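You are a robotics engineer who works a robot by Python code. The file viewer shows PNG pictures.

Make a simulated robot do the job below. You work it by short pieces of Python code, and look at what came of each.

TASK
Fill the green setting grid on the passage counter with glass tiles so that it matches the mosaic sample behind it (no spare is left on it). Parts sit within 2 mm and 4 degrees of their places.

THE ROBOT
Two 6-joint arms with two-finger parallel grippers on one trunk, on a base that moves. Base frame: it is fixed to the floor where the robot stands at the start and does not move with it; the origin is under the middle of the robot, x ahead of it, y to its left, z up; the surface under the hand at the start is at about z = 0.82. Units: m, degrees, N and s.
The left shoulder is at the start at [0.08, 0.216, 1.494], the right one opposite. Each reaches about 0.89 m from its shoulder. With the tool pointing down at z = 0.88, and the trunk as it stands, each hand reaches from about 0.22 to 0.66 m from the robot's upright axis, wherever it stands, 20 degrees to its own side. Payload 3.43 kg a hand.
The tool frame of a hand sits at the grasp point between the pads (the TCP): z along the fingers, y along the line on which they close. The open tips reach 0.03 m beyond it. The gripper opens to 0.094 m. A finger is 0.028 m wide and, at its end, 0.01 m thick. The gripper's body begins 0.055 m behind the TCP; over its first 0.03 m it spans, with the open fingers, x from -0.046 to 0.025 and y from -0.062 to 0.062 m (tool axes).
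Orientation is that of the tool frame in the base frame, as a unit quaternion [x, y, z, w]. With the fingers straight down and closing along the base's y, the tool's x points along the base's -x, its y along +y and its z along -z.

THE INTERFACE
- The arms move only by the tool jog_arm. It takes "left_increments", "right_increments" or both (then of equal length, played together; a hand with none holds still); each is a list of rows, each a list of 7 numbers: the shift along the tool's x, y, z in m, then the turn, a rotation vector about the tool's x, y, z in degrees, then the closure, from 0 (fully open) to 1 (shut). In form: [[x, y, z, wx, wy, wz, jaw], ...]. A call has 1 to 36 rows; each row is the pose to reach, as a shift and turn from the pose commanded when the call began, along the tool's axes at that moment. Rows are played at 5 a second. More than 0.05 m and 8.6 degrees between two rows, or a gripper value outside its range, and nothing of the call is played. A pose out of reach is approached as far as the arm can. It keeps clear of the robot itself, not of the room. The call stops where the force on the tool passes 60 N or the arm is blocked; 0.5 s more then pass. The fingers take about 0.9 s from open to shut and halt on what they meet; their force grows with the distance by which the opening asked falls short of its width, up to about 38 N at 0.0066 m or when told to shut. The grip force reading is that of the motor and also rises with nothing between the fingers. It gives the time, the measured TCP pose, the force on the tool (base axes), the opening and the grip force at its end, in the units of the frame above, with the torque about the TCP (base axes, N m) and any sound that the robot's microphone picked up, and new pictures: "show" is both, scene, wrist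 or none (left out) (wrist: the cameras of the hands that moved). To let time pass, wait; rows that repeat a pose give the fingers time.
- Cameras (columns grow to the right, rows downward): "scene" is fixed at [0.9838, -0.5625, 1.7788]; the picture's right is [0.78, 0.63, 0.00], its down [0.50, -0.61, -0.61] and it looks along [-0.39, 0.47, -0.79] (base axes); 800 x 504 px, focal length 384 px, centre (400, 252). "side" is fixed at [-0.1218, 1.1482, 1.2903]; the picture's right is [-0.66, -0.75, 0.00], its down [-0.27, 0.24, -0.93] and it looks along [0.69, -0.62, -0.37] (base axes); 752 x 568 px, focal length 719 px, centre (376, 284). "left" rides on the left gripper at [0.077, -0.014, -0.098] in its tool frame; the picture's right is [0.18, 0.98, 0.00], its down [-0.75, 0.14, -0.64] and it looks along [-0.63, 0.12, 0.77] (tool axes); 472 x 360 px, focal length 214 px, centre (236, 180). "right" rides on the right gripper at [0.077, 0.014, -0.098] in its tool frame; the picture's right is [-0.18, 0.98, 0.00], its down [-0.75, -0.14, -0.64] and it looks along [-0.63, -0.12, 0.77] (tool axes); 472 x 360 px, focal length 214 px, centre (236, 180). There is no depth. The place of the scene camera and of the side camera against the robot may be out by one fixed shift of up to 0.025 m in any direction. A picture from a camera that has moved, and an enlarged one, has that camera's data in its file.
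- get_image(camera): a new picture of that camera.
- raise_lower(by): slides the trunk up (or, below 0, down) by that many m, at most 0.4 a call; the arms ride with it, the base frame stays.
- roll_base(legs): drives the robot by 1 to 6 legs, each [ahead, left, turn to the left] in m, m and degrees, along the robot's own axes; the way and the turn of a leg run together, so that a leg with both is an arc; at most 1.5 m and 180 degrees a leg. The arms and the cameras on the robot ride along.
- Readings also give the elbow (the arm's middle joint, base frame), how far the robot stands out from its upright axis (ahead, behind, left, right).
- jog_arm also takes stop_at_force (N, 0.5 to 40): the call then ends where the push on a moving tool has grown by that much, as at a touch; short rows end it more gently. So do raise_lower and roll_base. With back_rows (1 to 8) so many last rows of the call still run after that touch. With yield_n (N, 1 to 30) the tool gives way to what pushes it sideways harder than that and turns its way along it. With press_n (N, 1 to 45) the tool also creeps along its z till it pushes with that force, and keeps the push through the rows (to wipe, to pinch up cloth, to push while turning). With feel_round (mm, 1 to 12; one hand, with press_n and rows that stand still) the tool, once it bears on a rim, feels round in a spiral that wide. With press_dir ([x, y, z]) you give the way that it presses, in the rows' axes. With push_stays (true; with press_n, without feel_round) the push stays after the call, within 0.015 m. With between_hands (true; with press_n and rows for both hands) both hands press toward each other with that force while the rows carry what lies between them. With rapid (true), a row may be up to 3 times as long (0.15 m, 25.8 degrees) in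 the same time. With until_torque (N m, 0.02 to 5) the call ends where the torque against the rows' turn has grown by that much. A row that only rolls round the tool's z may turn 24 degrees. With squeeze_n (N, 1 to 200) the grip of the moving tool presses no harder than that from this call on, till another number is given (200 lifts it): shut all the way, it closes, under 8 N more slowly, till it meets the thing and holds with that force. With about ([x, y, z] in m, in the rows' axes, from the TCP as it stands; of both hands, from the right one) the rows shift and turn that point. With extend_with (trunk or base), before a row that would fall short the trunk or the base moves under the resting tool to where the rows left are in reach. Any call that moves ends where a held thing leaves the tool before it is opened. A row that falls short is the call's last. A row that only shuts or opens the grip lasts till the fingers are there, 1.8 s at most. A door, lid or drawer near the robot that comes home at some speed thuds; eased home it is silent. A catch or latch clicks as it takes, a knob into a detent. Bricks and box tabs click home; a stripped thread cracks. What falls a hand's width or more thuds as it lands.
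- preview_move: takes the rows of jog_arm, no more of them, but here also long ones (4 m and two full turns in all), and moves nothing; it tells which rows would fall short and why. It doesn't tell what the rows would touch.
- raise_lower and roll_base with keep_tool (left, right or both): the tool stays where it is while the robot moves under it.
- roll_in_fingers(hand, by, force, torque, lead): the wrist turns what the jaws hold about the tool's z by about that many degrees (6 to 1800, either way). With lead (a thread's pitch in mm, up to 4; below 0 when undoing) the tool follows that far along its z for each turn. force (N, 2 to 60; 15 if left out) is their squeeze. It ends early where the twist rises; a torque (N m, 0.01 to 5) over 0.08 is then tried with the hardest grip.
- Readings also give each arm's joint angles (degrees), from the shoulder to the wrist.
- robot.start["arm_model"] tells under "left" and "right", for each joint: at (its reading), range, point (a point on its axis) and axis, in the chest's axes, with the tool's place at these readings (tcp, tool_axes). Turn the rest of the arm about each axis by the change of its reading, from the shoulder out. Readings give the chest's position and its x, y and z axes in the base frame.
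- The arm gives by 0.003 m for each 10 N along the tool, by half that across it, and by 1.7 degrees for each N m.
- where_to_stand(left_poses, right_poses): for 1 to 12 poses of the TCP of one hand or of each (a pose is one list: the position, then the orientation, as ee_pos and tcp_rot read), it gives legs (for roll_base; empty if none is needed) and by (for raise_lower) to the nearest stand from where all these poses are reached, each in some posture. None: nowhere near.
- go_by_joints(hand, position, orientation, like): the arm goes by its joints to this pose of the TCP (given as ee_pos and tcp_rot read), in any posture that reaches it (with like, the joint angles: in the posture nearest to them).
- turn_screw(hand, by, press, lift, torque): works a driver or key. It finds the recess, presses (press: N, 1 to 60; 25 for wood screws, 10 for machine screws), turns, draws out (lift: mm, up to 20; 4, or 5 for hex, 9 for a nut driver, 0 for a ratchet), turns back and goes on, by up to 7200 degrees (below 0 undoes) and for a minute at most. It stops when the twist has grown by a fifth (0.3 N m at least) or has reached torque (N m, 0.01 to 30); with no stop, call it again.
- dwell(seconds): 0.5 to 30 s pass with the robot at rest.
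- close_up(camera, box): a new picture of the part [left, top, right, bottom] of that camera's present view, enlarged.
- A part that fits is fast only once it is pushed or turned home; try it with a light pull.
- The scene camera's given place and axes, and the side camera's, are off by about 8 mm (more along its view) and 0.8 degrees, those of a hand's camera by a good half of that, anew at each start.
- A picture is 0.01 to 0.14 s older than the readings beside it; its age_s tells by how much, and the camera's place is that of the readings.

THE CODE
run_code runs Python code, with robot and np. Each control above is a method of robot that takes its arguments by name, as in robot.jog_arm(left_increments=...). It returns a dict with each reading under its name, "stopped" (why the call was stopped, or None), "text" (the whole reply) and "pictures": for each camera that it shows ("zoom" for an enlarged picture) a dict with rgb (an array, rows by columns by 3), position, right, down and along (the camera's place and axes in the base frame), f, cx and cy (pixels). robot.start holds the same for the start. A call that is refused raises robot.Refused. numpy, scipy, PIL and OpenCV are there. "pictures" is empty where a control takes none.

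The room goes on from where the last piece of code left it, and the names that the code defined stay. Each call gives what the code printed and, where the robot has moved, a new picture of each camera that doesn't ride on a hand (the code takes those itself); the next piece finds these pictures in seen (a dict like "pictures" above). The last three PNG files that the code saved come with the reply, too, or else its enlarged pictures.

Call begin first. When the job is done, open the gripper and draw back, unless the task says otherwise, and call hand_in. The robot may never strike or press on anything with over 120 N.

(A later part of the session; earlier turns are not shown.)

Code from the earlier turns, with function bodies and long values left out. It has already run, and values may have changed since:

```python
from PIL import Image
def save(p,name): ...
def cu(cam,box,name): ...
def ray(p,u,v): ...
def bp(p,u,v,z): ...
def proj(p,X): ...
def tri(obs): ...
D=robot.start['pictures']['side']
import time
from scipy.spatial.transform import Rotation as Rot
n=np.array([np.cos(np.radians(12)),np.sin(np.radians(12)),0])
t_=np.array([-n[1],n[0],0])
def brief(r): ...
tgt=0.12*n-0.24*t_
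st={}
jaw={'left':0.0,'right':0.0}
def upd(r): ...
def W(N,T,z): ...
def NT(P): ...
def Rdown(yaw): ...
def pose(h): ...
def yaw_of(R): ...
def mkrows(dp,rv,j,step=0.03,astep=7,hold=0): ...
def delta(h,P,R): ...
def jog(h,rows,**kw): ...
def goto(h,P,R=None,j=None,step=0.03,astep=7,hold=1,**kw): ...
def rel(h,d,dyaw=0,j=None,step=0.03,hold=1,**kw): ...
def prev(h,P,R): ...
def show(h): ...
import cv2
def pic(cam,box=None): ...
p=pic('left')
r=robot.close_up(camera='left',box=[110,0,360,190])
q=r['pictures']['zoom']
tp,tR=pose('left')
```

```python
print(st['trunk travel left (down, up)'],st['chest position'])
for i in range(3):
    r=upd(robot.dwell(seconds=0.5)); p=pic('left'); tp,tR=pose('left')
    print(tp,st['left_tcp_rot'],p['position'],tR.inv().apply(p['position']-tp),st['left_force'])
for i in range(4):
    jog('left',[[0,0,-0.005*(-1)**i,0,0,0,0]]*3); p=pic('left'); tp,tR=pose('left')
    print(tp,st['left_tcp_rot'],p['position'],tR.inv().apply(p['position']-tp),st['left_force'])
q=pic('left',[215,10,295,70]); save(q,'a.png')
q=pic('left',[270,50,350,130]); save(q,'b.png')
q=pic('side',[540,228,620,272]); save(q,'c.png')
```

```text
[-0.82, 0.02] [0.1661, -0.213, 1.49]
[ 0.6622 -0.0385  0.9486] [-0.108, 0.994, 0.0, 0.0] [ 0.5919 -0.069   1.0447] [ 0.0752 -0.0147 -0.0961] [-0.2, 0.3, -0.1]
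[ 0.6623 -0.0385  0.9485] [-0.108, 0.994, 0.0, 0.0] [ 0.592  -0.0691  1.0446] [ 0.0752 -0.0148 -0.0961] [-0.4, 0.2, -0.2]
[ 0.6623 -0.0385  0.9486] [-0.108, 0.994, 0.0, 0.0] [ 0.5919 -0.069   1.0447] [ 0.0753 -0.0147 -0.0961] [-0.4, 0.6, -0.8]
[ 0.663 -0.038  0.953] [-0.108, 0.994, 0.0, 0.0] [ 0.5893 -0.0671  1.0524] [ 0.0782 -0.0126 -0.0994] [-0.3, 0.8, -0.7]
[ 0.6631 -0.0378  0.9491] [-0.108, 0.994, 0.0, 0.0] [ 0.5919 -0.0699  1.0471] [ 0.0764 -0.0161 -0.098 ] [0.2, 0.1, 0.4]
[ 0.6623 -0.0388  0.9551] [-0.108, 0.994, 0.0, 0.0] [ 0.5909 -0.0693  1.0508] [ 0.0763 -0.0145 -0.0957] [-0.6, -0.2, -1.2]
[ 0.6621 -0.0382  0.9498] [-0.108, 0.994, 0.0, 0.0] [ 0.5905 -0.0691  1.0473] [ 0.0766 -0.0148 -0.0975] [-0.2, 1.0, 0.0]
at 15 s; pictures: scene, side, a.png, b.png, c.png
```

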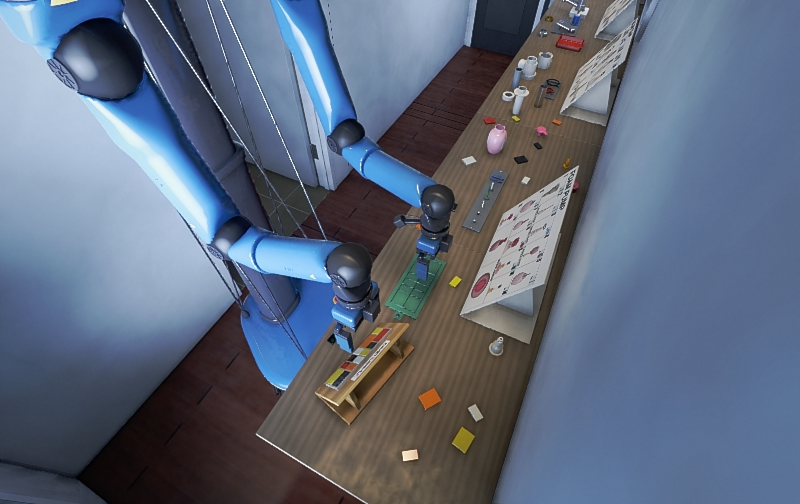

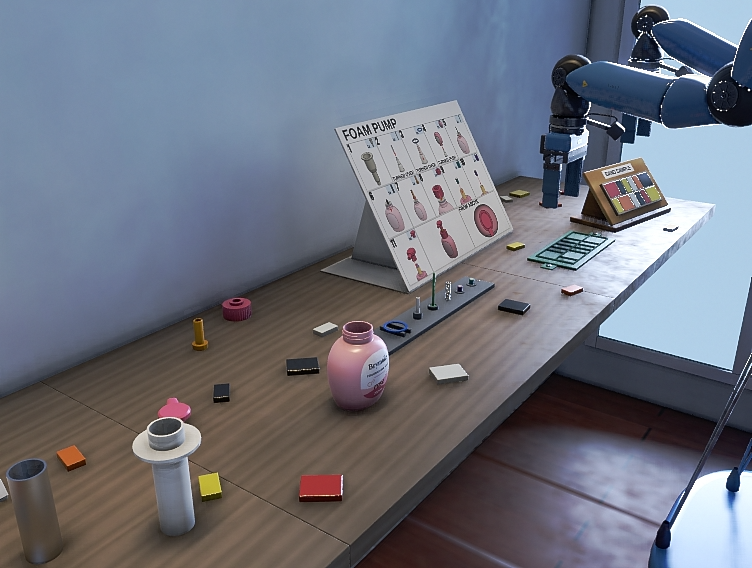

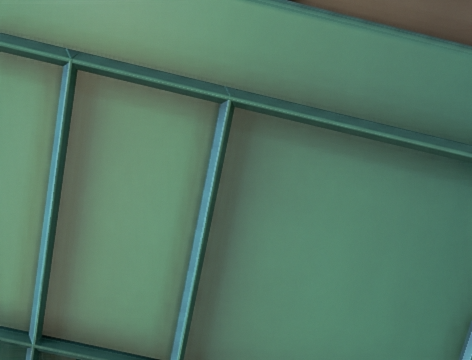

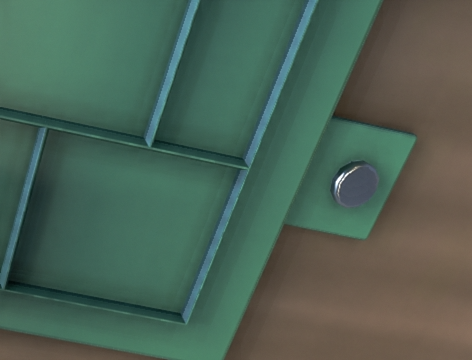

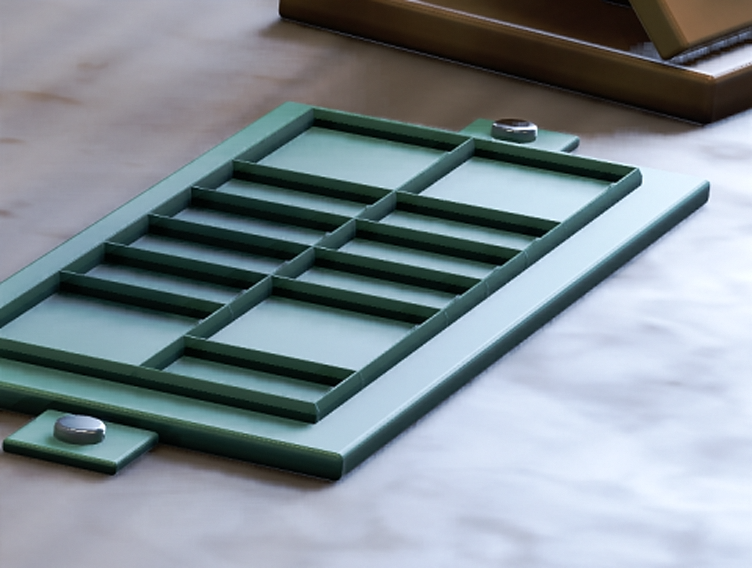

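```python
from scipy.optimize import least_squares
from scipy import ndimage as ndi
SIZE={'left':(472,360),'right':(472,360),'scene':(800,504),'side':(752,568)}
F0={'left':(213.9,236,180),'right':(213.9,236,180),'scene':(384.4,400,252),'side':(718.6,376,284)}
def hi(cam,box,k=4):
    """stitched picture of box at k times"""
    w,h=SIZE[cam]; f0,cx0,cy0=F0[cam]
    x0,y0,x1,y1=max(0,box[0]),max(0,box[1]),min(w,box[2]),min(h,box[3])
    x0,y0=int(x0),int(y0); x1,y1=int(np.ceil(x1)),int(np.ceil(y1))
    bw,bh=w/k,h/k
    nx=max(1,int(np.ceil((x1-x0-2)/(bw-2)))); ny=max(1,int(np.ceil((y1-y0-2)/(bh-2))))
    xs=np.linspace(x0,x1-bw,nx) if nx>1 else [np.clip((x0+x1-bw)/2,0,w-bw)]
    ys=np.linspace(y0,y1-bh,ny) if ny>1 else [np.clip((y0+y1-bh)/2,0,h-bh)]
    OW,OH=int((x1-x0)*k),int((y1-y0)*k)
    f,cx,cy=f0*k,(cx0-x0)*k,(cy0-y0)*k
    acc=np.zeros((OH,OW,3),np.float32); ws=np.zeros((OH,OW),np.float32)
    U,V=np.meshgrid(np.arange(OW,dtype=np.float32)+.5,np.arange(OH,dtype=np.float32)+.5)
    for yy in ys:
        for xx in xs:
            q=pic(cam,[xx,yy,xx+bw,yy+bh])
            mu=((U-cx)/f*q['f']+q['cx']).astype(np.float32); mv=((V-cy)/f*q['f']+q['cy']).astype(np.float32)
            im=cv2.remap(np.asarray(q['rgb']).astype(np.float32),mu-.5,mv-.5,cv2.INTER_LINEAR,borderMode=cv2.BORDER_REPLICATE)
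            wt=np.clip(np.minimum(np.minimum(mu,w-mu),np.minimum(mv,h-mv))+1,0,8)
            acc+=im*wt[...,None]; ws+=wt
    q=dict(q); q.update(rgb=np.clip(acc/np.maximum(ws,1e-6)[...,None],0,255).astype(np.uint8),f=f,cx=cx,cy=cy)
    return q
t0=time.time()
h1=hi('left',[60,0,365,140],4); print(time.time()-t0,h1['rgb'].shape); save(h1,'a.png')
print(pic('left',[100.5,10.25,179.17,70.25])['cx'],pic('left',[100.5,10.25,179.17,70.25])['f'])
```

```text
4.2198216915130615 (560, 1220, 3)
812.7 1283.0
at 15 s; pictures: a.png
```

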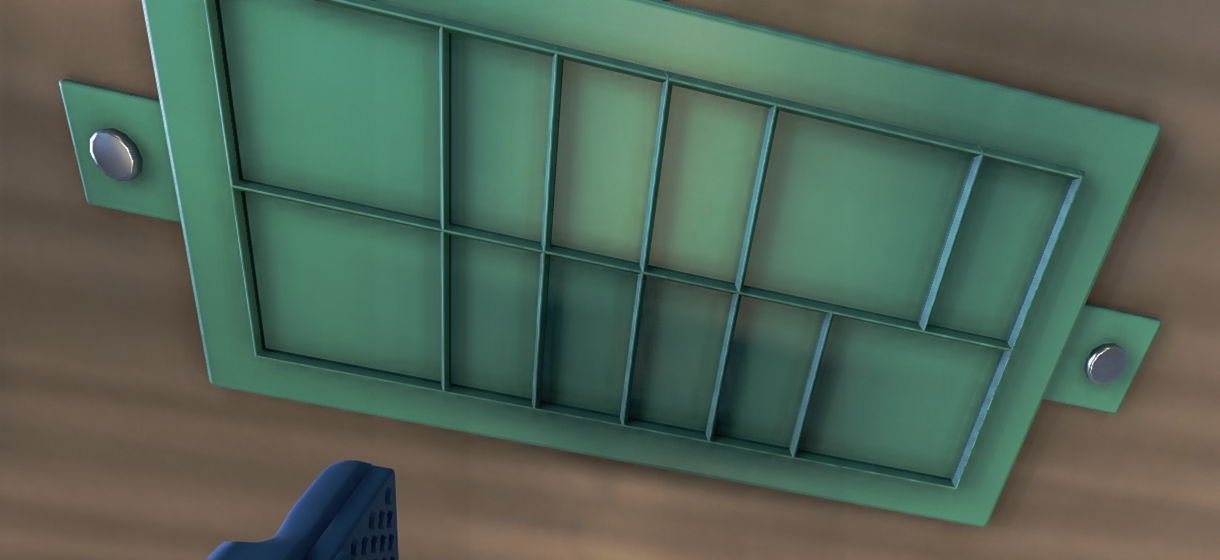

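```python
est={}
def reset_est(h):
    p,R=np.array(st[h+'_ee_pos'],float),Rot.from_quat(st[h+'_tcp_rot']); est[h]={'p':p,'R':R,'v':0.6e-3**2}
def meas(h): return np.array(st[h+'_ee_pos'],float),Rot.from_quat(st[h+'_tcp_rot'])
def pose(h): return est[h]['p'].copy(),est[h]['R']
for h in('left','right'): reset_est(h)
def jog(h,rows,**kw):
    p0,R0=pose(h)
    r=upd(robot.jog_arm(**{h+'_increments':rows},**kw))
    last=np.array(rows[-1]); P=p0+R0.apply(last[:3]); R=R0*Rot.from_rotvec(last[3:6],degrees=True)
    pm,Rm=meas(h); dist=np.linalg.norm(last[:3]); ang=np.linalg.norm(last[3:6])
    if r['stopped'] or np.linalg.norm(pm-P)>0.003:
        print('STOPPED:' if r['stopped'] else 'OFF:',r['stopped'],np.round((pm-P)*1000,1)); reset_est(h)
    else:
        v=est[h]['v']+(0.003*dist)**2+(1e-5*ang)**2+0.05e-3**2; g=v/(v+0.6e-3**2)
        gr=0.5 if (dist>0.02 or ang>3) else 0.15
        est[h]={'p':P+g*(pm-P),'R':R*Rot.from_rotvec(gr*(R.inv()*Rm).as_rotvec()),'v':v*(1-g)}
    return r
V={'left':[],'right':[]}
h1['tp'],h1['tR']=pose('left'); V['left'].append(h1)
GC=W(0.606,-0.178,0.835)
for (N,T,z,yw) in [(0.60,-0.18,0.99,2),(0.63,-0.22,0.93,-10),(0.63,-0.13,0.92,35),(0.60,-0.20,0.95,-45),(0.61,-0.24,0.99,-85),(0.61,-0.12,0.97,75)]:
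    goto('left',W(N,T,z),Rdown(yw),hold=3); show('left')
    V['left'].append(hi('left',[0,0,472,200],3))
def sheet(ps,name,cols=2,sc=0.5):
    ims=[cv2.resize(p['rgb'] if isinstance(p,dict) else p,None,fx=sc,fy=sc,interpolation=cv2.INTER_AREA) for p in ps]
    H=max(i.shape[0] for i in ims);Wd=max(i.shape[1] for i in ims); rows=int(np.ceil(len(ims)/cols))
    out=np.zeros((H*rows,Wd*cols,3),np.uint8)
    for k,i in enumerate(ims): out[(k//cols)*H:(k//cols)*H+i.shape[0],(k%cols)*Wd:(k%cols)*Wd+i.shape[1]]=i
    Image.fromarray(out).save(name)
sheet(V['left'][1:],'a.png',2,0.45)
```

```text
left NT [ 0.6009 -0.18    0.9894] yaw 1.86 zaxis [ 0.001 -0.001 -1.   ] w 0.0941 gf 0.0 F [-0.5, 0.7, -0.1] q [-20.7, 12.2, 0.0, 93.6, 0.0, -105.7, 10.6]
left NT [ 0.63   -0.2199  0.9299] yaw -9.93 zaxis [-0.002   0.0002 -1.    ] w 0.0941 gf 0.1 F [0.0, -0.1, 0.0] q [-23.9, 19.1, 0.0, 73.2, 0.0, -92.5, 2.2]
left NT [ 0.6303 -0.1306  0.9201] yaw 34.90 zaxis [-0. -0. -1.] w 0.0941 gf 0.1 F [0.3, -0.2, 0.9] q [-13.2, 13.9, 0.0, 78.9, 0.1, -92.7, 36.1]
left NT [ 0.5988 -0.1994  0.9507] yaw -44.91 zaxis [ 0.0022  0.0002 -1.    ] w 0.0941 gf 0.1 F [0.7, -1.2, -0.5] q [-23.1, 12.6, 0.0, 86.3, -0.1, -98.6, -33.6]
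left NT [ 0.6099 -0.2394  0.9897] yaw -85.03 zaxis [-0.0006 -0.0021 -1.    ] w 0.0941 gf 0.1 F [0.2, 0.3, 0.5] q [-27.0, 17.6, 0.0, 86.0, 0.2, -103.6, -69.9]
left NT [ 0.611  -0.1206  0.9687] yaw 75.07 zaxis [-0.0008 -0.0006 -1.    ] w 0.0941 gf 0.1 F [-0.7, -0.6, -0.2] q [-12.5, 10.8, 0.0, 91.9, 0.1, -102.8, 75.7]
at 30 s; pictures: scene, side, a.png
```

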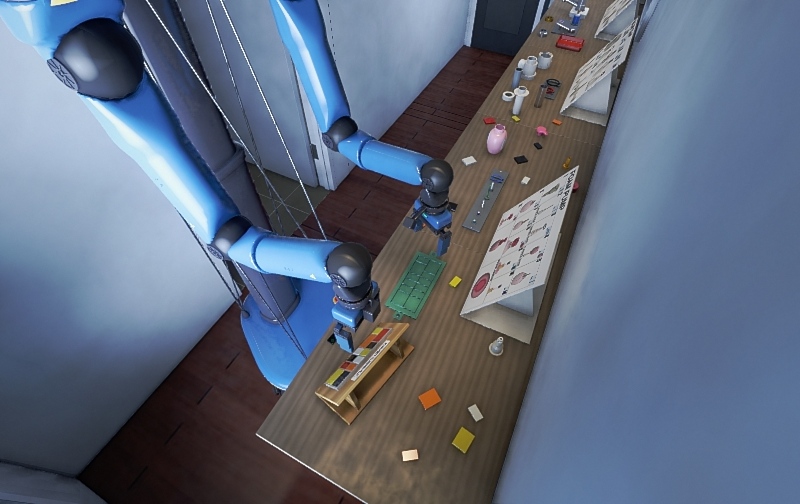

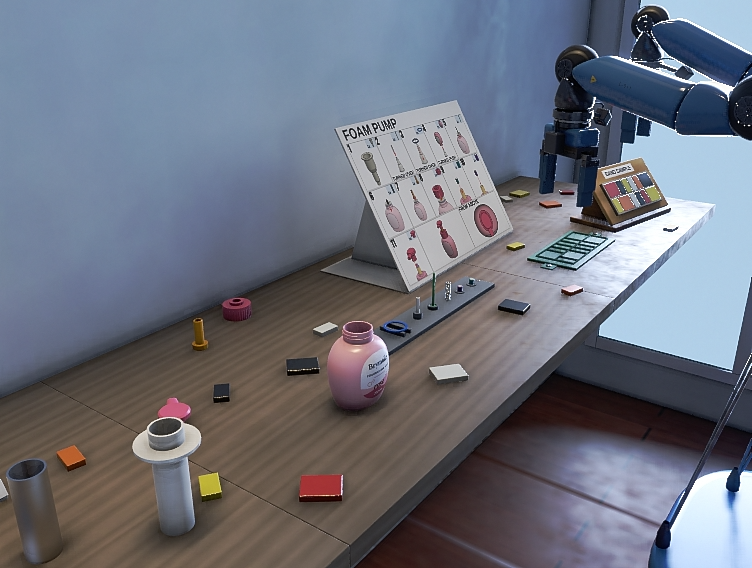

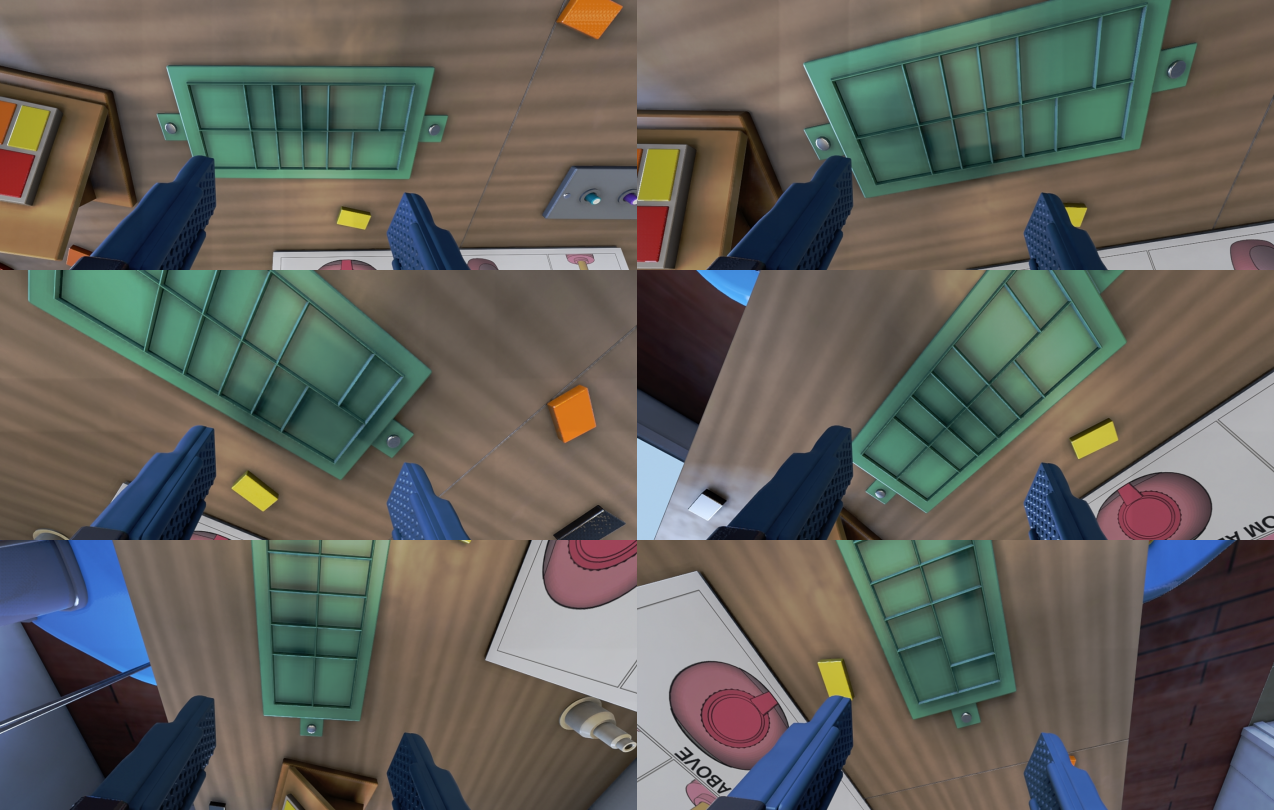

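```python
def camR(p): 
    M=np.stack([p['right'],p['down'],p['along']],1); U,_,Vt=np.linalg.svd(M); return Rot.from_matrix(U@Vt)
def setcam(p,pos,R):
    q=dict(p); M=R.as_matrix(); q.update(position=np.array(pos),right=M[:,0],down=M[:,1],along=M[:,2]); return q
HE={}
HE['left']=(np.array([0.077,-0.014,-0.098]),Rot.from_rotvec(np.mean([(v['tR'].inv()*camR(v)).as_rotvec() for v in V['left']],0)))
HE0=dict(HE)
def withHE(p,he=None):
    tpos,tr=he or HE[p['cam']]; return setcam(p,p['tp']+p['tR'].apply(tpos),p['tR']*tr)
q=withHE(h1)
pts={(0,-1):(1080,175),(1,-1):(981,153),(3,-1):(775,105),(4,-1):(667,78),(5,-1):(557,53),(6,-1):(444,27),(0,0):(1011,348),(1,0):(923,329),(2,0):(830,312),(3,0):(739,291),(4,0):(643,269),(5,0):(545,250),(6,0):(445,229),(8,0):(235,186),(0,1):(956,487),(2,1):(794,456),(3,1):(710,440),(4,1):(623,423),(5,1):(535,407),(6,1):(445,389),(8,1):(257,354)}
for z in(0.828,0.831):
    P=np.array([NT(bp(q,*uv,z)) for uv in pts.values()]); K=np.array([[k[0]-4,k[1],1] for k in pts])
    A=np.linalg.lstsq(K,P[:,:2],rcond=None)[0]; print(z,A*1000,np.abs(K@A-P[:,:2]).max()*1000)
print([NT(bp(q,*uv,0.826)) for uv in[(1160,125),(987,525),(211,383)]])
def ortho(p,c,yaw,z,half=(0.06,0.13),res=0.00025):
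    """top view; up = +X of frame with this yaw, left = +Y"""
    ex=np.array([np.cos(np.radians(yaw)),np.sin(np.radians(yaw)),0]); ey=np.array([-ex[1],ex[0],0])
    H,Wd=int(round(2*half[0]/res)),int(round(2*half[1]/res))
    X=half[0]-(np.arange(H)+.5)*res; Y=half[1]-(np.arange(Wd)+.5)*res
    P=np.array([c[0],c[1],z])+X[:,None,None]*ex+Y[None,:,None]*ey
    uv=proj(p,P).astype(np.float32)
    return cv2.remap(np.asarray(p['rgb']),uv[...,0]-.5,uv[...,1]-.5,cv2.INTER_LINEAR)
sheet([ortho(withHE(v),GC,12,0.826,res=0.0004) for v in V['left']],'a.png',2,1)
```

```text
0.828 [[   0.04    -22.7578]
 [  36.4991    0.2363]
 [ 612.2558 -194.1808]] 0.4000762552711645
0.831 [[   0.0395  -22.4472]
 [  36.001     0.233 ]
 [ 611.5807 -194.1178]] 0.39461570583665395
[array([ 0.5637, -0.09  ,  0.826 ]), array([ 0.6588, -0.0889,  0.826 ]), array([ 0.6592, -0.2983,  0.826 ])]
at 30 s; pictures: a.png
```

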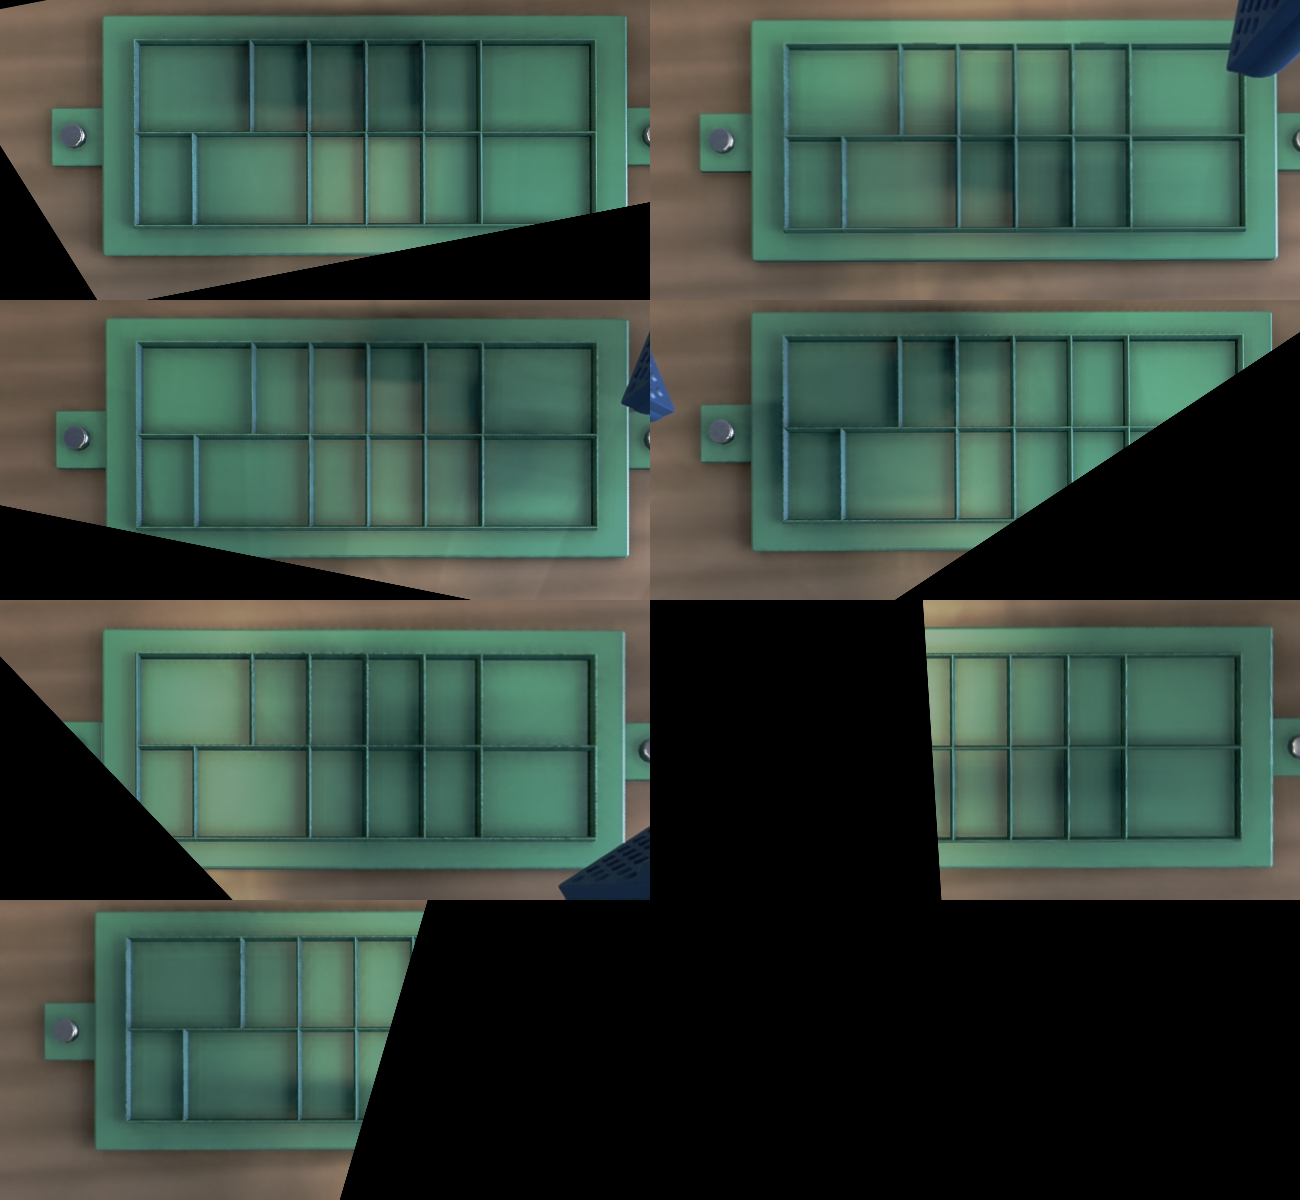

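```python
goto('left',W(0.58,0.10,1.02),Rdown(12))
goto('right',W(0.60,-0.24,1.02),Rdown(12))
for (N,T,z,yw) in [(0.61,-0.195,0.99,22),(0.63,-0.22,0.93,5),(0.63,-0.15,0.92,40),(0.60,-0.20,0.95,-35),(0.61,-0.24,0.99,-75),(0.61,-0.15,0.98,20),(0.61,-0.13,0.98,90)]:
    goto('right',W(N,T,z),Rdown(yw),hold=3); show('right')
    V['right'].append(hi('right',[0,0,472,200],3))
goto('right',W(0.60,-0.2,1.0),Rdown(12))
HE['right']=(np.array([0.077,0.014,-0.098]),Rot.from_rotvec(np.mean([(v['tR'].inv()*camR(v)).as_rotvec() for v in V['right']],0)))
HE0=dict(HE)
GC=W(0.612,-0.194,0.826)
sheet([ortho(withHE(v),GC,12,0.826,res=0.0006) for v in V['right']],'a.png',3,1)
```

```text
OFF: None [ 0.9 -1.1  3.4]
right NT [ 0.609  -0.1955  0.9902] yaw 22.13 zaxis [-0.0019  0.0047 -1.    ] w 0.0939 gf 0.0 F [-0.7, 0.4, -0.1] q [-32.6, 21.8, 0.0, 80.1, 0.5, -101.7, 22.4]
right NT [ 0.6304 -0.2201  0.9308] yaw 5.02 zaxis [ 0.001  0.001 -1.   ] w 0.0939 gf 0.2 F [0.0, 0.7, -0.6] q [-29.1, 23.1, 0.0, 67.4, 0.0, -90.2, 35.8]
right NT [ 0.6297 -0.1489  0.9198] yaw 39.99 zaxis [-0.0003 -0.0022 -1.    ] w 0.0939 gf 0.0 F [1.1, -0.5, -0.1] q [-36.0, 31.7, 0.0, 51.2, -0.2, -83.1, 7.8]
right NT [ 0.6002 -0.1991  0.9495] yaw -35.08 zaxis [ 0.0003  0.001  -1.    ] w 0.0939 gf 0.1 F [0.8, 0.5, -1.2] q [-33.0, 19.9, 0.0, 75.5, 0.0, -95.3, 80.1]
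right NT [ 0.6099 -0.2409  0.991 ] yaw -74.94 zaxis [ 0.0012  0.0016 -1.    ] w 0.0939 gf 0.1 F [-1.1, -0.3, 0.8] q [-27.9, 17.9, 0.0, 85.8, 0.1, -103.5, 114.8]
right NT [ 0.6106 -0.15    0.9791] yaw 19.96 zaxis [-0.002  -0.0003 -1.    ] w 0.0939 gf 0.0 F [0.4, -0.7, -0.3] q [-36.9, 26.7, 0.0, 70.1, 0.1, -97.1, 29.0]
right NT [ 0.6092 -0.1311  0.9806] yaw 90.08 zaxis [-0.      0.0028 -1.    ] w 0.0939 gf 0.0 F [-0.4, 0.5, -0.9] q [-38.7, 28.4, 0.0, 67.6, 0.1, -95.7, -39.5]
at 52 s; pictures: scene, side, a.png
```

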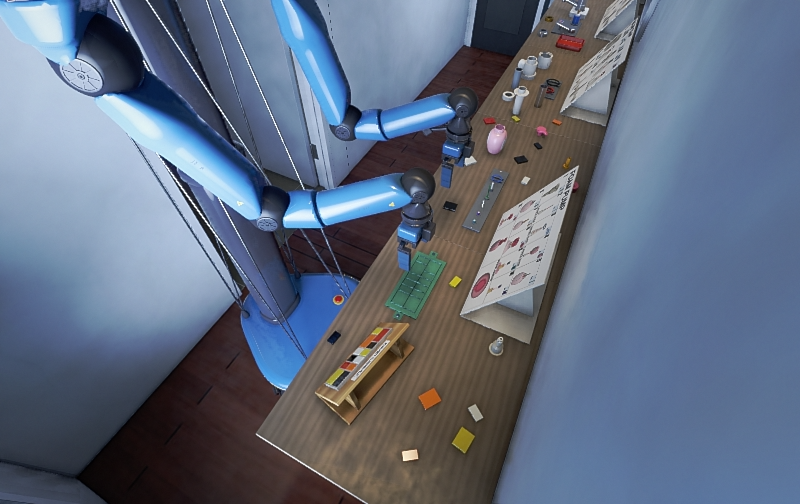

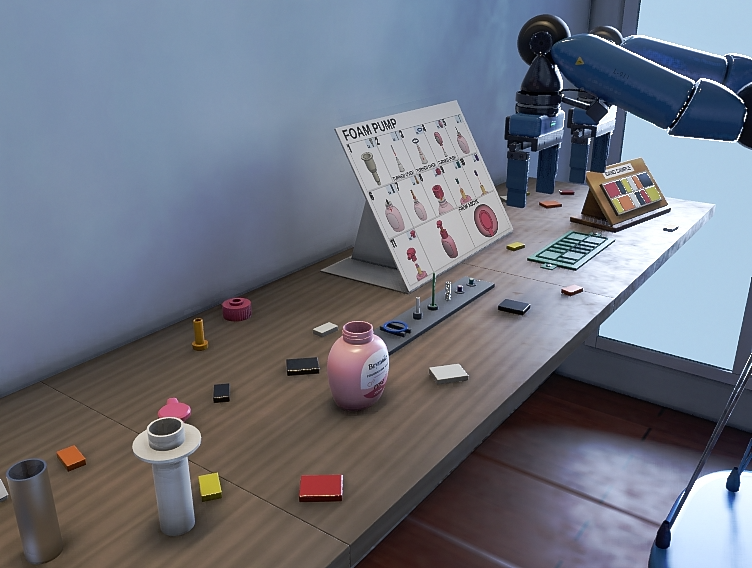

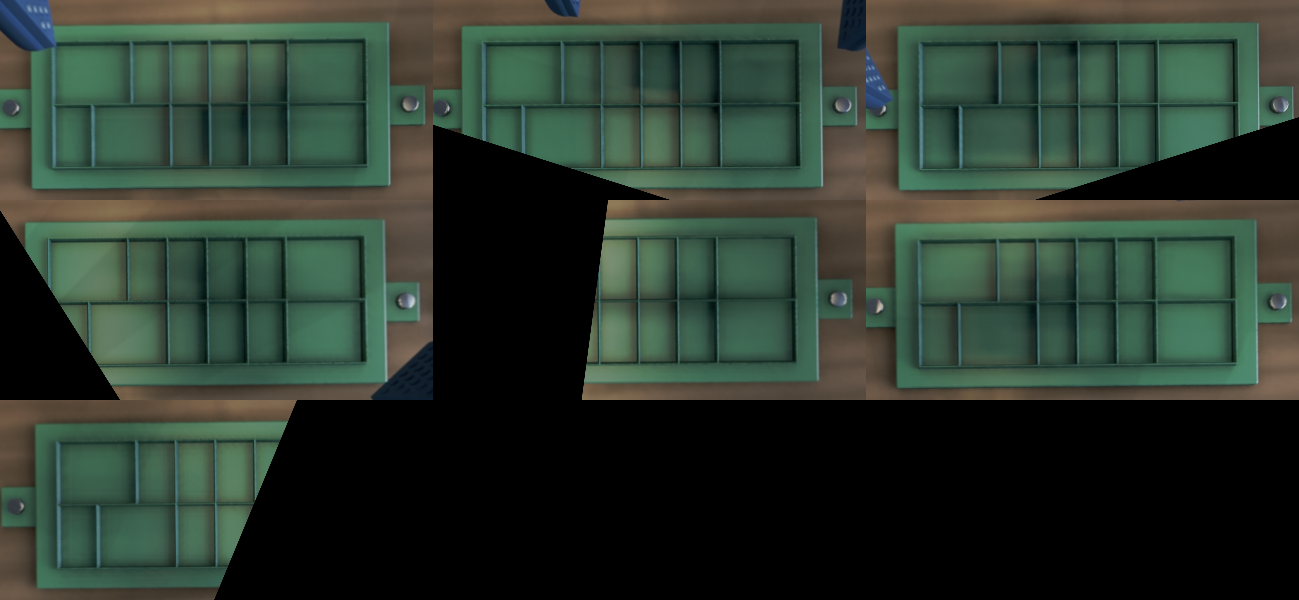

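```python
GM=dict(Lx=0.0478,Ly=0.1045,hp=0.004,tw=0.0115,tl=0.0205,ht=0.003,a=0.0227,b=0.0364,hr=0.004)
def green(p):
    if 'gr' not in p:
        im=cv2.GaussianBlur(np.asarray(p['rgb']).astype(np.float32),(0,0),1.0)
        p['gr']=(im[...,1]-im[...,0])/(im[...,1]+im[...,0]+20)
        p['bl']=(im[...,2]-im[...,1])/(im[...,1]+im[...,2]+20)
    return p['gr']
def sil_samples(M,camG,step=0.003):
    """points, tangents, outward normals of silhouette in grid frame"""
    Lx,Ly,hp,tw,tl,ht=[M[k] for k in('Lx','Ly','hp','tw','tl','ht')]
    P=[];Tn=[];Nn=[]
    def seg(a,b,nrm,ztop,k):
        a=np.array(a);b=np.array(b);nrm=np.array(nrm)
        z=-hp if (camG[:2]-a)@nrm>0 else ztop
        for s in np.linspace(0,1,k):
            P.append([*(a+(b-a)*s),z]);Tn.append([*(b-a)/np.linalg.norm(b-a),0]);Nn.append([*nrm,0])
    for s in(1,-1):
        seg((s*Lx,-Ly+.004),(s*Lx,Ly-.004),(s,0),0,50)
        for u in(1,-1):
            seg((u*(tw+.006),s*Ly),(u*(Lx-.004),s*Ly),(0,s),0,10)
    return np.array(P),np.array(Tn),np.array(Nn)
def G2W(g,P): return Rot.from_euler('z',g[3],degrees=True).apply(P)+g[:3]
def W2G(g,P): return Rot.from_euler('z',-g[3],degrees=True).apply(np.asarray(P)-g[:3])
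def samp(img,uv): return ndi.map_coordinates(img,[uv[...,1]-.5,uv[...,0]-.5],order=1,mode='constant',cval=np.nan)
def meas_sil(p,g,M,wmm):
    G=green(p); camG=W2G(g,p['position']); P,Tn,Nn=sil_samples(M,camG)
    s=np.arange(-wmm-1.5,wmm+1.51,0.1)*1e-3
    Q=P[:,None]+s[None,:,None]*Nn[:,None]
    pr=0
    for o in(-.0008,0,.0008):
        uv=proj(p,G2W(g,(Q+o*Tn[:,None]).reshape(-1,3))).reshape(len(P),len(s),2); pr=pr+samp(G,uv)/3
    uv=proj(p,G2W(g,Q.reshape(-1,3))).reshape(len(P),len(s),2); B=samp(p['bl'],uv)
    idx=[];UV=[]
    for i in range(len(P)):
        f=pr[i]
        if np.isnan(f).any() or np.nanmax(B[i])>0.13: continue
        d=-ndi.gaussian_filter1d(f,3,order=1); k=np.argmax(d[14:-14])+14
        a,b=f[k-14:k-8].mean(),f[k+8:k+14].mean()
        if a<0.04 or b>0.0 or a-b<0.08: continue
        mid=(a+b)/2; seg=f[k-10:k+11]-mid; c=np.where((seg[:-1]>0)&(seg[1:]<=0))[0]
        if not len(c): continue
        c=c[np.argmin(abs(c-10))]; kk=k-10+c+seg[c]/(seg[c]-seg[c+1])
        idx.append(i);UV.append(uv[i,int(kk)]*(1-kk%1)+uv[i,int(kk)+1]*(kk%1))
    return np.array(idx,int),np.array(UV),camG
def res_sil(p,g,M,m):
    idx,UV,camG=m
    if not len(idx): return np.zeros(0)
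    P,Tn,Nn=sil_samples(M,camG);P=P[idx];Tn=Tn[idx]
    a=proj(p,G2W(g,P));b=proj(p,G2W(g,P+.001*Tn));d=b-a;d/=np.linalg.norm(d,axis=1)[:,None]
    e=UV-a; dist=(G2W(g,P)-p['position'])@p['along']
    return (e[:,0]*d[:,1]-e[:,1]*d[:,0])*dist/p['f']*1000
def pert(p,x):
    R=Rot.from_rotvec(x[3:6],degrees=True)*p['tR']; q=dict(p); q['tp']=p['tp']+x[:3]*1e-3; q['tR']=R; return q
for h in V:
    for v in V[h]: green(v)
def bundle(h,g0,M0,iters=(6,3,1.5,1.0),freeM=True):
    vs=V[h]; x=np.zeros(13+6*len(vs))
    def unpack(x):
        he=(HE0[h][0]+x[:3]*1e-3,Rot.from_rotvec(x[3:6],degrees=True)*HE0[h][1])
        g=g0+np.r_[x[6:9]*1e-3,x[9]]; M=dict(M0); M['Lx']+=x[10]*1e-3;M['Ly']+=x[11]*1e-3;M['hp']+=x[12]*1e-3
        return he,g,M,[withHE(pert(v,x[13+6*i:19+6*i]),he) for i,v in enumerate(vs)]
    for w in iters:
        he,g,M,ps=unpack(x); ms=[meas_sil(p,g,M,w) for p in ps]
        def f(x):
            he,g,M,ps=unpack(x)
            r=np.concatenate([res_sil(p,g,M,m) for p,m in zip(ps,ms)])/0.3
            r=np.sign(r)*np.sqrt(2*(np.sqrt(1+r*r)-1))
            return np.r_[r,x[:2]/4,x[2]/0.01,x[3:6]/0.6,x[10:13]/(np.array([2,4,1]) if freeM else 0.01),(x[13:].reshape(-1,6)/np.array([.6,.6,.6,.1,.1,.1])).ravel()]
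        x=least_squares(f,x,max_nfev=12,diff_step=None,x_scale=1.0).x
    he,g,M,ps=unpack(x)
    print(h,'he',x[:6],'g',NT(g[:3]),g[3],'M',M['Lx'],M['Ly'],M['hp']);print(x[13:].reshape(-1,6).round(2));print([(len(m[0]),res_sil(p,g,M,m).std().round(3)) for p,m in zip(ps,ms)])
    return he,g,M,ps
g0=np.r_[GC,12.0]
t0=time.time()
BL=bundle('left',g0,GM); BR=bundle('right',g0,GM); print(time.time()-t0)
```

```text
left he [ 3.2042  5.1473  0.      0.3636 -0.1815 -0.2195] g [ 0.6106 -0.1906  0.8208] 12.374704717542645 M 0.049140400430449774 0.10745367687148957 0.002935649039409134
[[ 0.17 -0.07 -0.26 -0.02  0.05 -0.01]
 [ 0.39 -0.35 -0.26 -0.01 -0.04 -0.09]
 [-0.59 -0.22  0.01 -0.01  0.03  0.05]
 [-0.55  0.13 -0.18 -0.01  0.03 -0.1 ]
 [ 0.57  0.38  0.43  0.01 -0.07  0.15]
 [-0.11 -0.02 -0.7  -0.03  0.03 -0.03]
 [ 0.13  0.15  0.95  0.01 -0.03  0.02]]
[(107, np.float64(0.093)), (119, np.float64(0.04)), (104, np.float64(0.035)), (94, np.float64(0.038)), (105, np.float64(0.052)), (85, np.float64(0.051)), (75, np.float64(0.031))]
right he [-2.1289 -1.9766  0.     -0.2488 -0.2848  0.3734] g [ 0.6109 -0.1907  0.8288] 12.0953650082606 M 0.04897707116480906 0.10717140884502468 0.002719783054604858
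[[-0.61 -0.2   0.85  0.04  0.04  0.04]
 [ 0.29  0.58  0.37  0.01 -0.03  0.09]
 [ 0.26  0.41  0.39 -0.05 -0.01  0.04]
 [ 0.12 -0.26 -0.09 -0.03 -0.01 -0.08]
 [ 0.09 -0.16 -0.01 -0.02 -0.01  0.01]
 [-0.54 -0.52 -0.6   0.    0.1  -0.08]
 [ 0.39  0.15 -0.91  0.05 -0.02 -0.03]]
[(133, np.float64(0.054)), (94, np.float64(0.036)), (101, np.float64(0.044)), (101, np.float64(0.056)), (81, np.float64(0.045)), (139, np.float64(0.057)), (80, np.float64(0.048))]
53.4144344329834
at 52 s; pictures: none, as the robot has not moved
```

```python
HE['left']=BL[0];HE['right']=BR[0]
GM.update(Lx=0.04905,Ly=0.1073,hp=0.0029)
p=BL[3][0]; g=BL[1]
def f(x):
    P=np.array([[k[1]*x[1],(4-k[0])*x[0],x[2]] for k in pts])
    return (proj(p,G2W(g,P))-np.array(list(pts.values()))).ravel()
s=least_squares(f,[0.0233,0.037,0.004]); print(s.x,np.abs(s.fun).max(),s.fun.std())
GM.update(a=s.x[0],b=s.x[1],hr=s.x[2])
def draw_grid(im,p,g,M,z=None,col=(255,0,255)):
    z=M['hr'] if z is None else z; a,b=M['a'],M['b']
    L=[((r*b,4*a),(r*b,-4*a)) for r in(-1,0,1)]+[((0,(4-k)*a),(b,(4-k)*a)) for k in(0,2,3,4,5,6,8)]+[((0,(4-k)*a),(-b,(4-k)*a)) for k in(0,1,3,4,5,6,8)]
    for A,B in L:
        k=int(np.linalg.norm(np.subtract(A,B))/0.002)
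        for u,v in proj(p,G2W(g,np.c_[np.linspace(A,B,k),np.full(k,z)])):
            if 0<=u<im.shape[1] and 0<=v<im.shape[0]: im[int(v),int(u)]=col
    return im
im=draw_grid(BL[3][3]['rgb'].copy(),BL[3][3],g,GM); Image.fromarray(cv2.resize(im[100:400,450:920],None,fx=2.4,fy=2.4,interpolation=cv2.INTER_CUBIC)).save('a.png')
tp,tR=pose('right')
uv=proj(D,tp+[0,0,-0.01]); print(uv)
q=pic('side',[uv[0]-45,uv[1]-35,uv[0]+45,uv[1]+35]); save(q,'b.png')
tp,tR=pose('left')
uv=proj(D,tp+[0,0,-0.01]); print(uv)
q=pic('side',[uv[0]-55,uv[1]-45,uv[0]+55,uv[1]+45]); save(q,'c.png')
```

```text
[0.0231 0.0371 0.0038] 1.9153777471931335 0.8251049915524458
[589.3758 167.6774]
[533.8218 187.0319]
at 52 s; pictures: a.png, b.png, c.png
```

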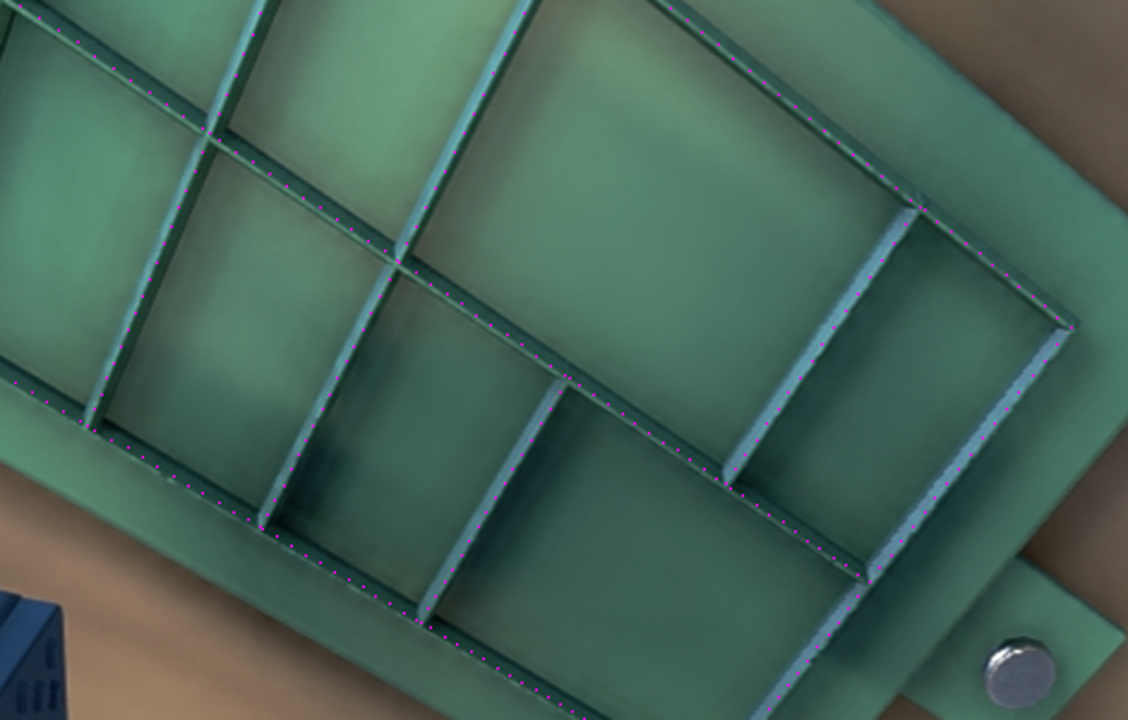

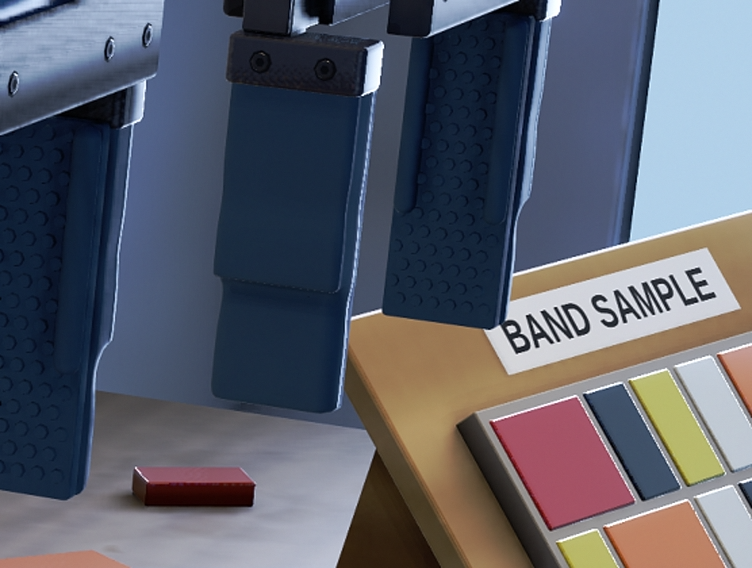

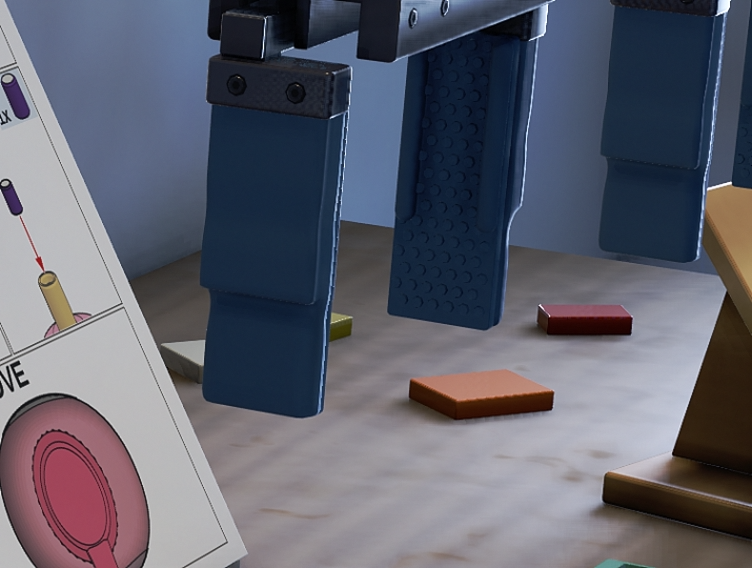

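```python
gW=np.r_[W(0.6107,-0.1906,0.825),12.22]
def locate(h,p=None,k=3,wm=(4,1.5,1.0),verbose=True,sig=(3,.12,.3)):
    if p is None: p=hi(h,[0,0,472,190],k)
    green(p); x=np.zeros(6)
    sg=np.array([sig[0]]*3+[sig[1]]*2+[sig[2]])
    for w in wm:
        m=meas_sil(withHE(pert(p,x)),gW,GM,w)
        def f(x):
            r=res_sil(withHE(pert(p,x)),gW,GM,m)/0.25
            return np.r_[np.sign(r)*np.sqrt(2*(np.sqrt(1+r*r)-1)),x/sg]
        s=least_squares(f,x,max_nfev=15); x=s.x
    q=withHE(pert(p,x)); sd=np.sqrt(np.diag(np.linalg.inv(s.jac.T@s.jac)))
    q['corr']=x; q['sd']=sd
    if verbose: print(' loc corr',x.round(2),'sd',sd[:3].round(2),'n',len(m[0]),'rms %.2f'%res_sil(q,gW,GM,m).std(),'tip in G',((W2G(gW,q['tp']+q['tR'].apply([0,0,.03])))*1000).round(2),'yaw %.2f'%(yaw_of(q['tR'])-gW[3]))
    return q
def cellc(row,u0,u1): return np.array([row*GM['b']/2,(4-(u0+u1)/2)*GM['a'],0])
c=G2W(gW,cellc(1,6,8))
goto('right',c+[0,0,0.03+0.05],Rdown(12.2),j=1.0,hold=5); show('right')
gW[2]=0.8288
q=locate('right')
goto('right',c+[0,0,0.03+0.018],Rdown(12.2),hold=3); show('right')
q=locate('right'); save(q,'a.png')
```

```text
OFF: None [-1.3  2.8  1. ]
right NT [ 0.6288 -0.2569  0.906 ] yaw 12.40 zaxis [ 0.  0. -1.] w 0.0 gf 28.8 F [0.2, 0.2, -0.7] q [-25.2, 20.1, 0.0, 67.5, 0.0, -87.4, 24.7]
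 loc corr [-0.53 -1.11  0.45 -0.02 -0.03  0.07] sd [0.15 0.17 0.15] n 91 rms 0.04 tip in G [ 17.15 -67.31  47.65] yaw 0.25
right NT [ 0.6294 -0.2604  0.8723] yaw 12.30 zaxis [ 0.  0. -1.] w 0.0 gf 28.5 F [-0.4, 0.3, 0.2] q [-24.9, 21.4, 0.0, 59.2, 0.0, -80.5, 24.4]
 loc corr [-0.73 -0.48  0.3  -0.   -0.02  0.17] sd [0.1  0.14 0.18] n 74 rms 0.04 tip in G [ 17.6  -70.23  13.84] yaw 0.25
at 56 s; pictures: scene, side, a.png
```

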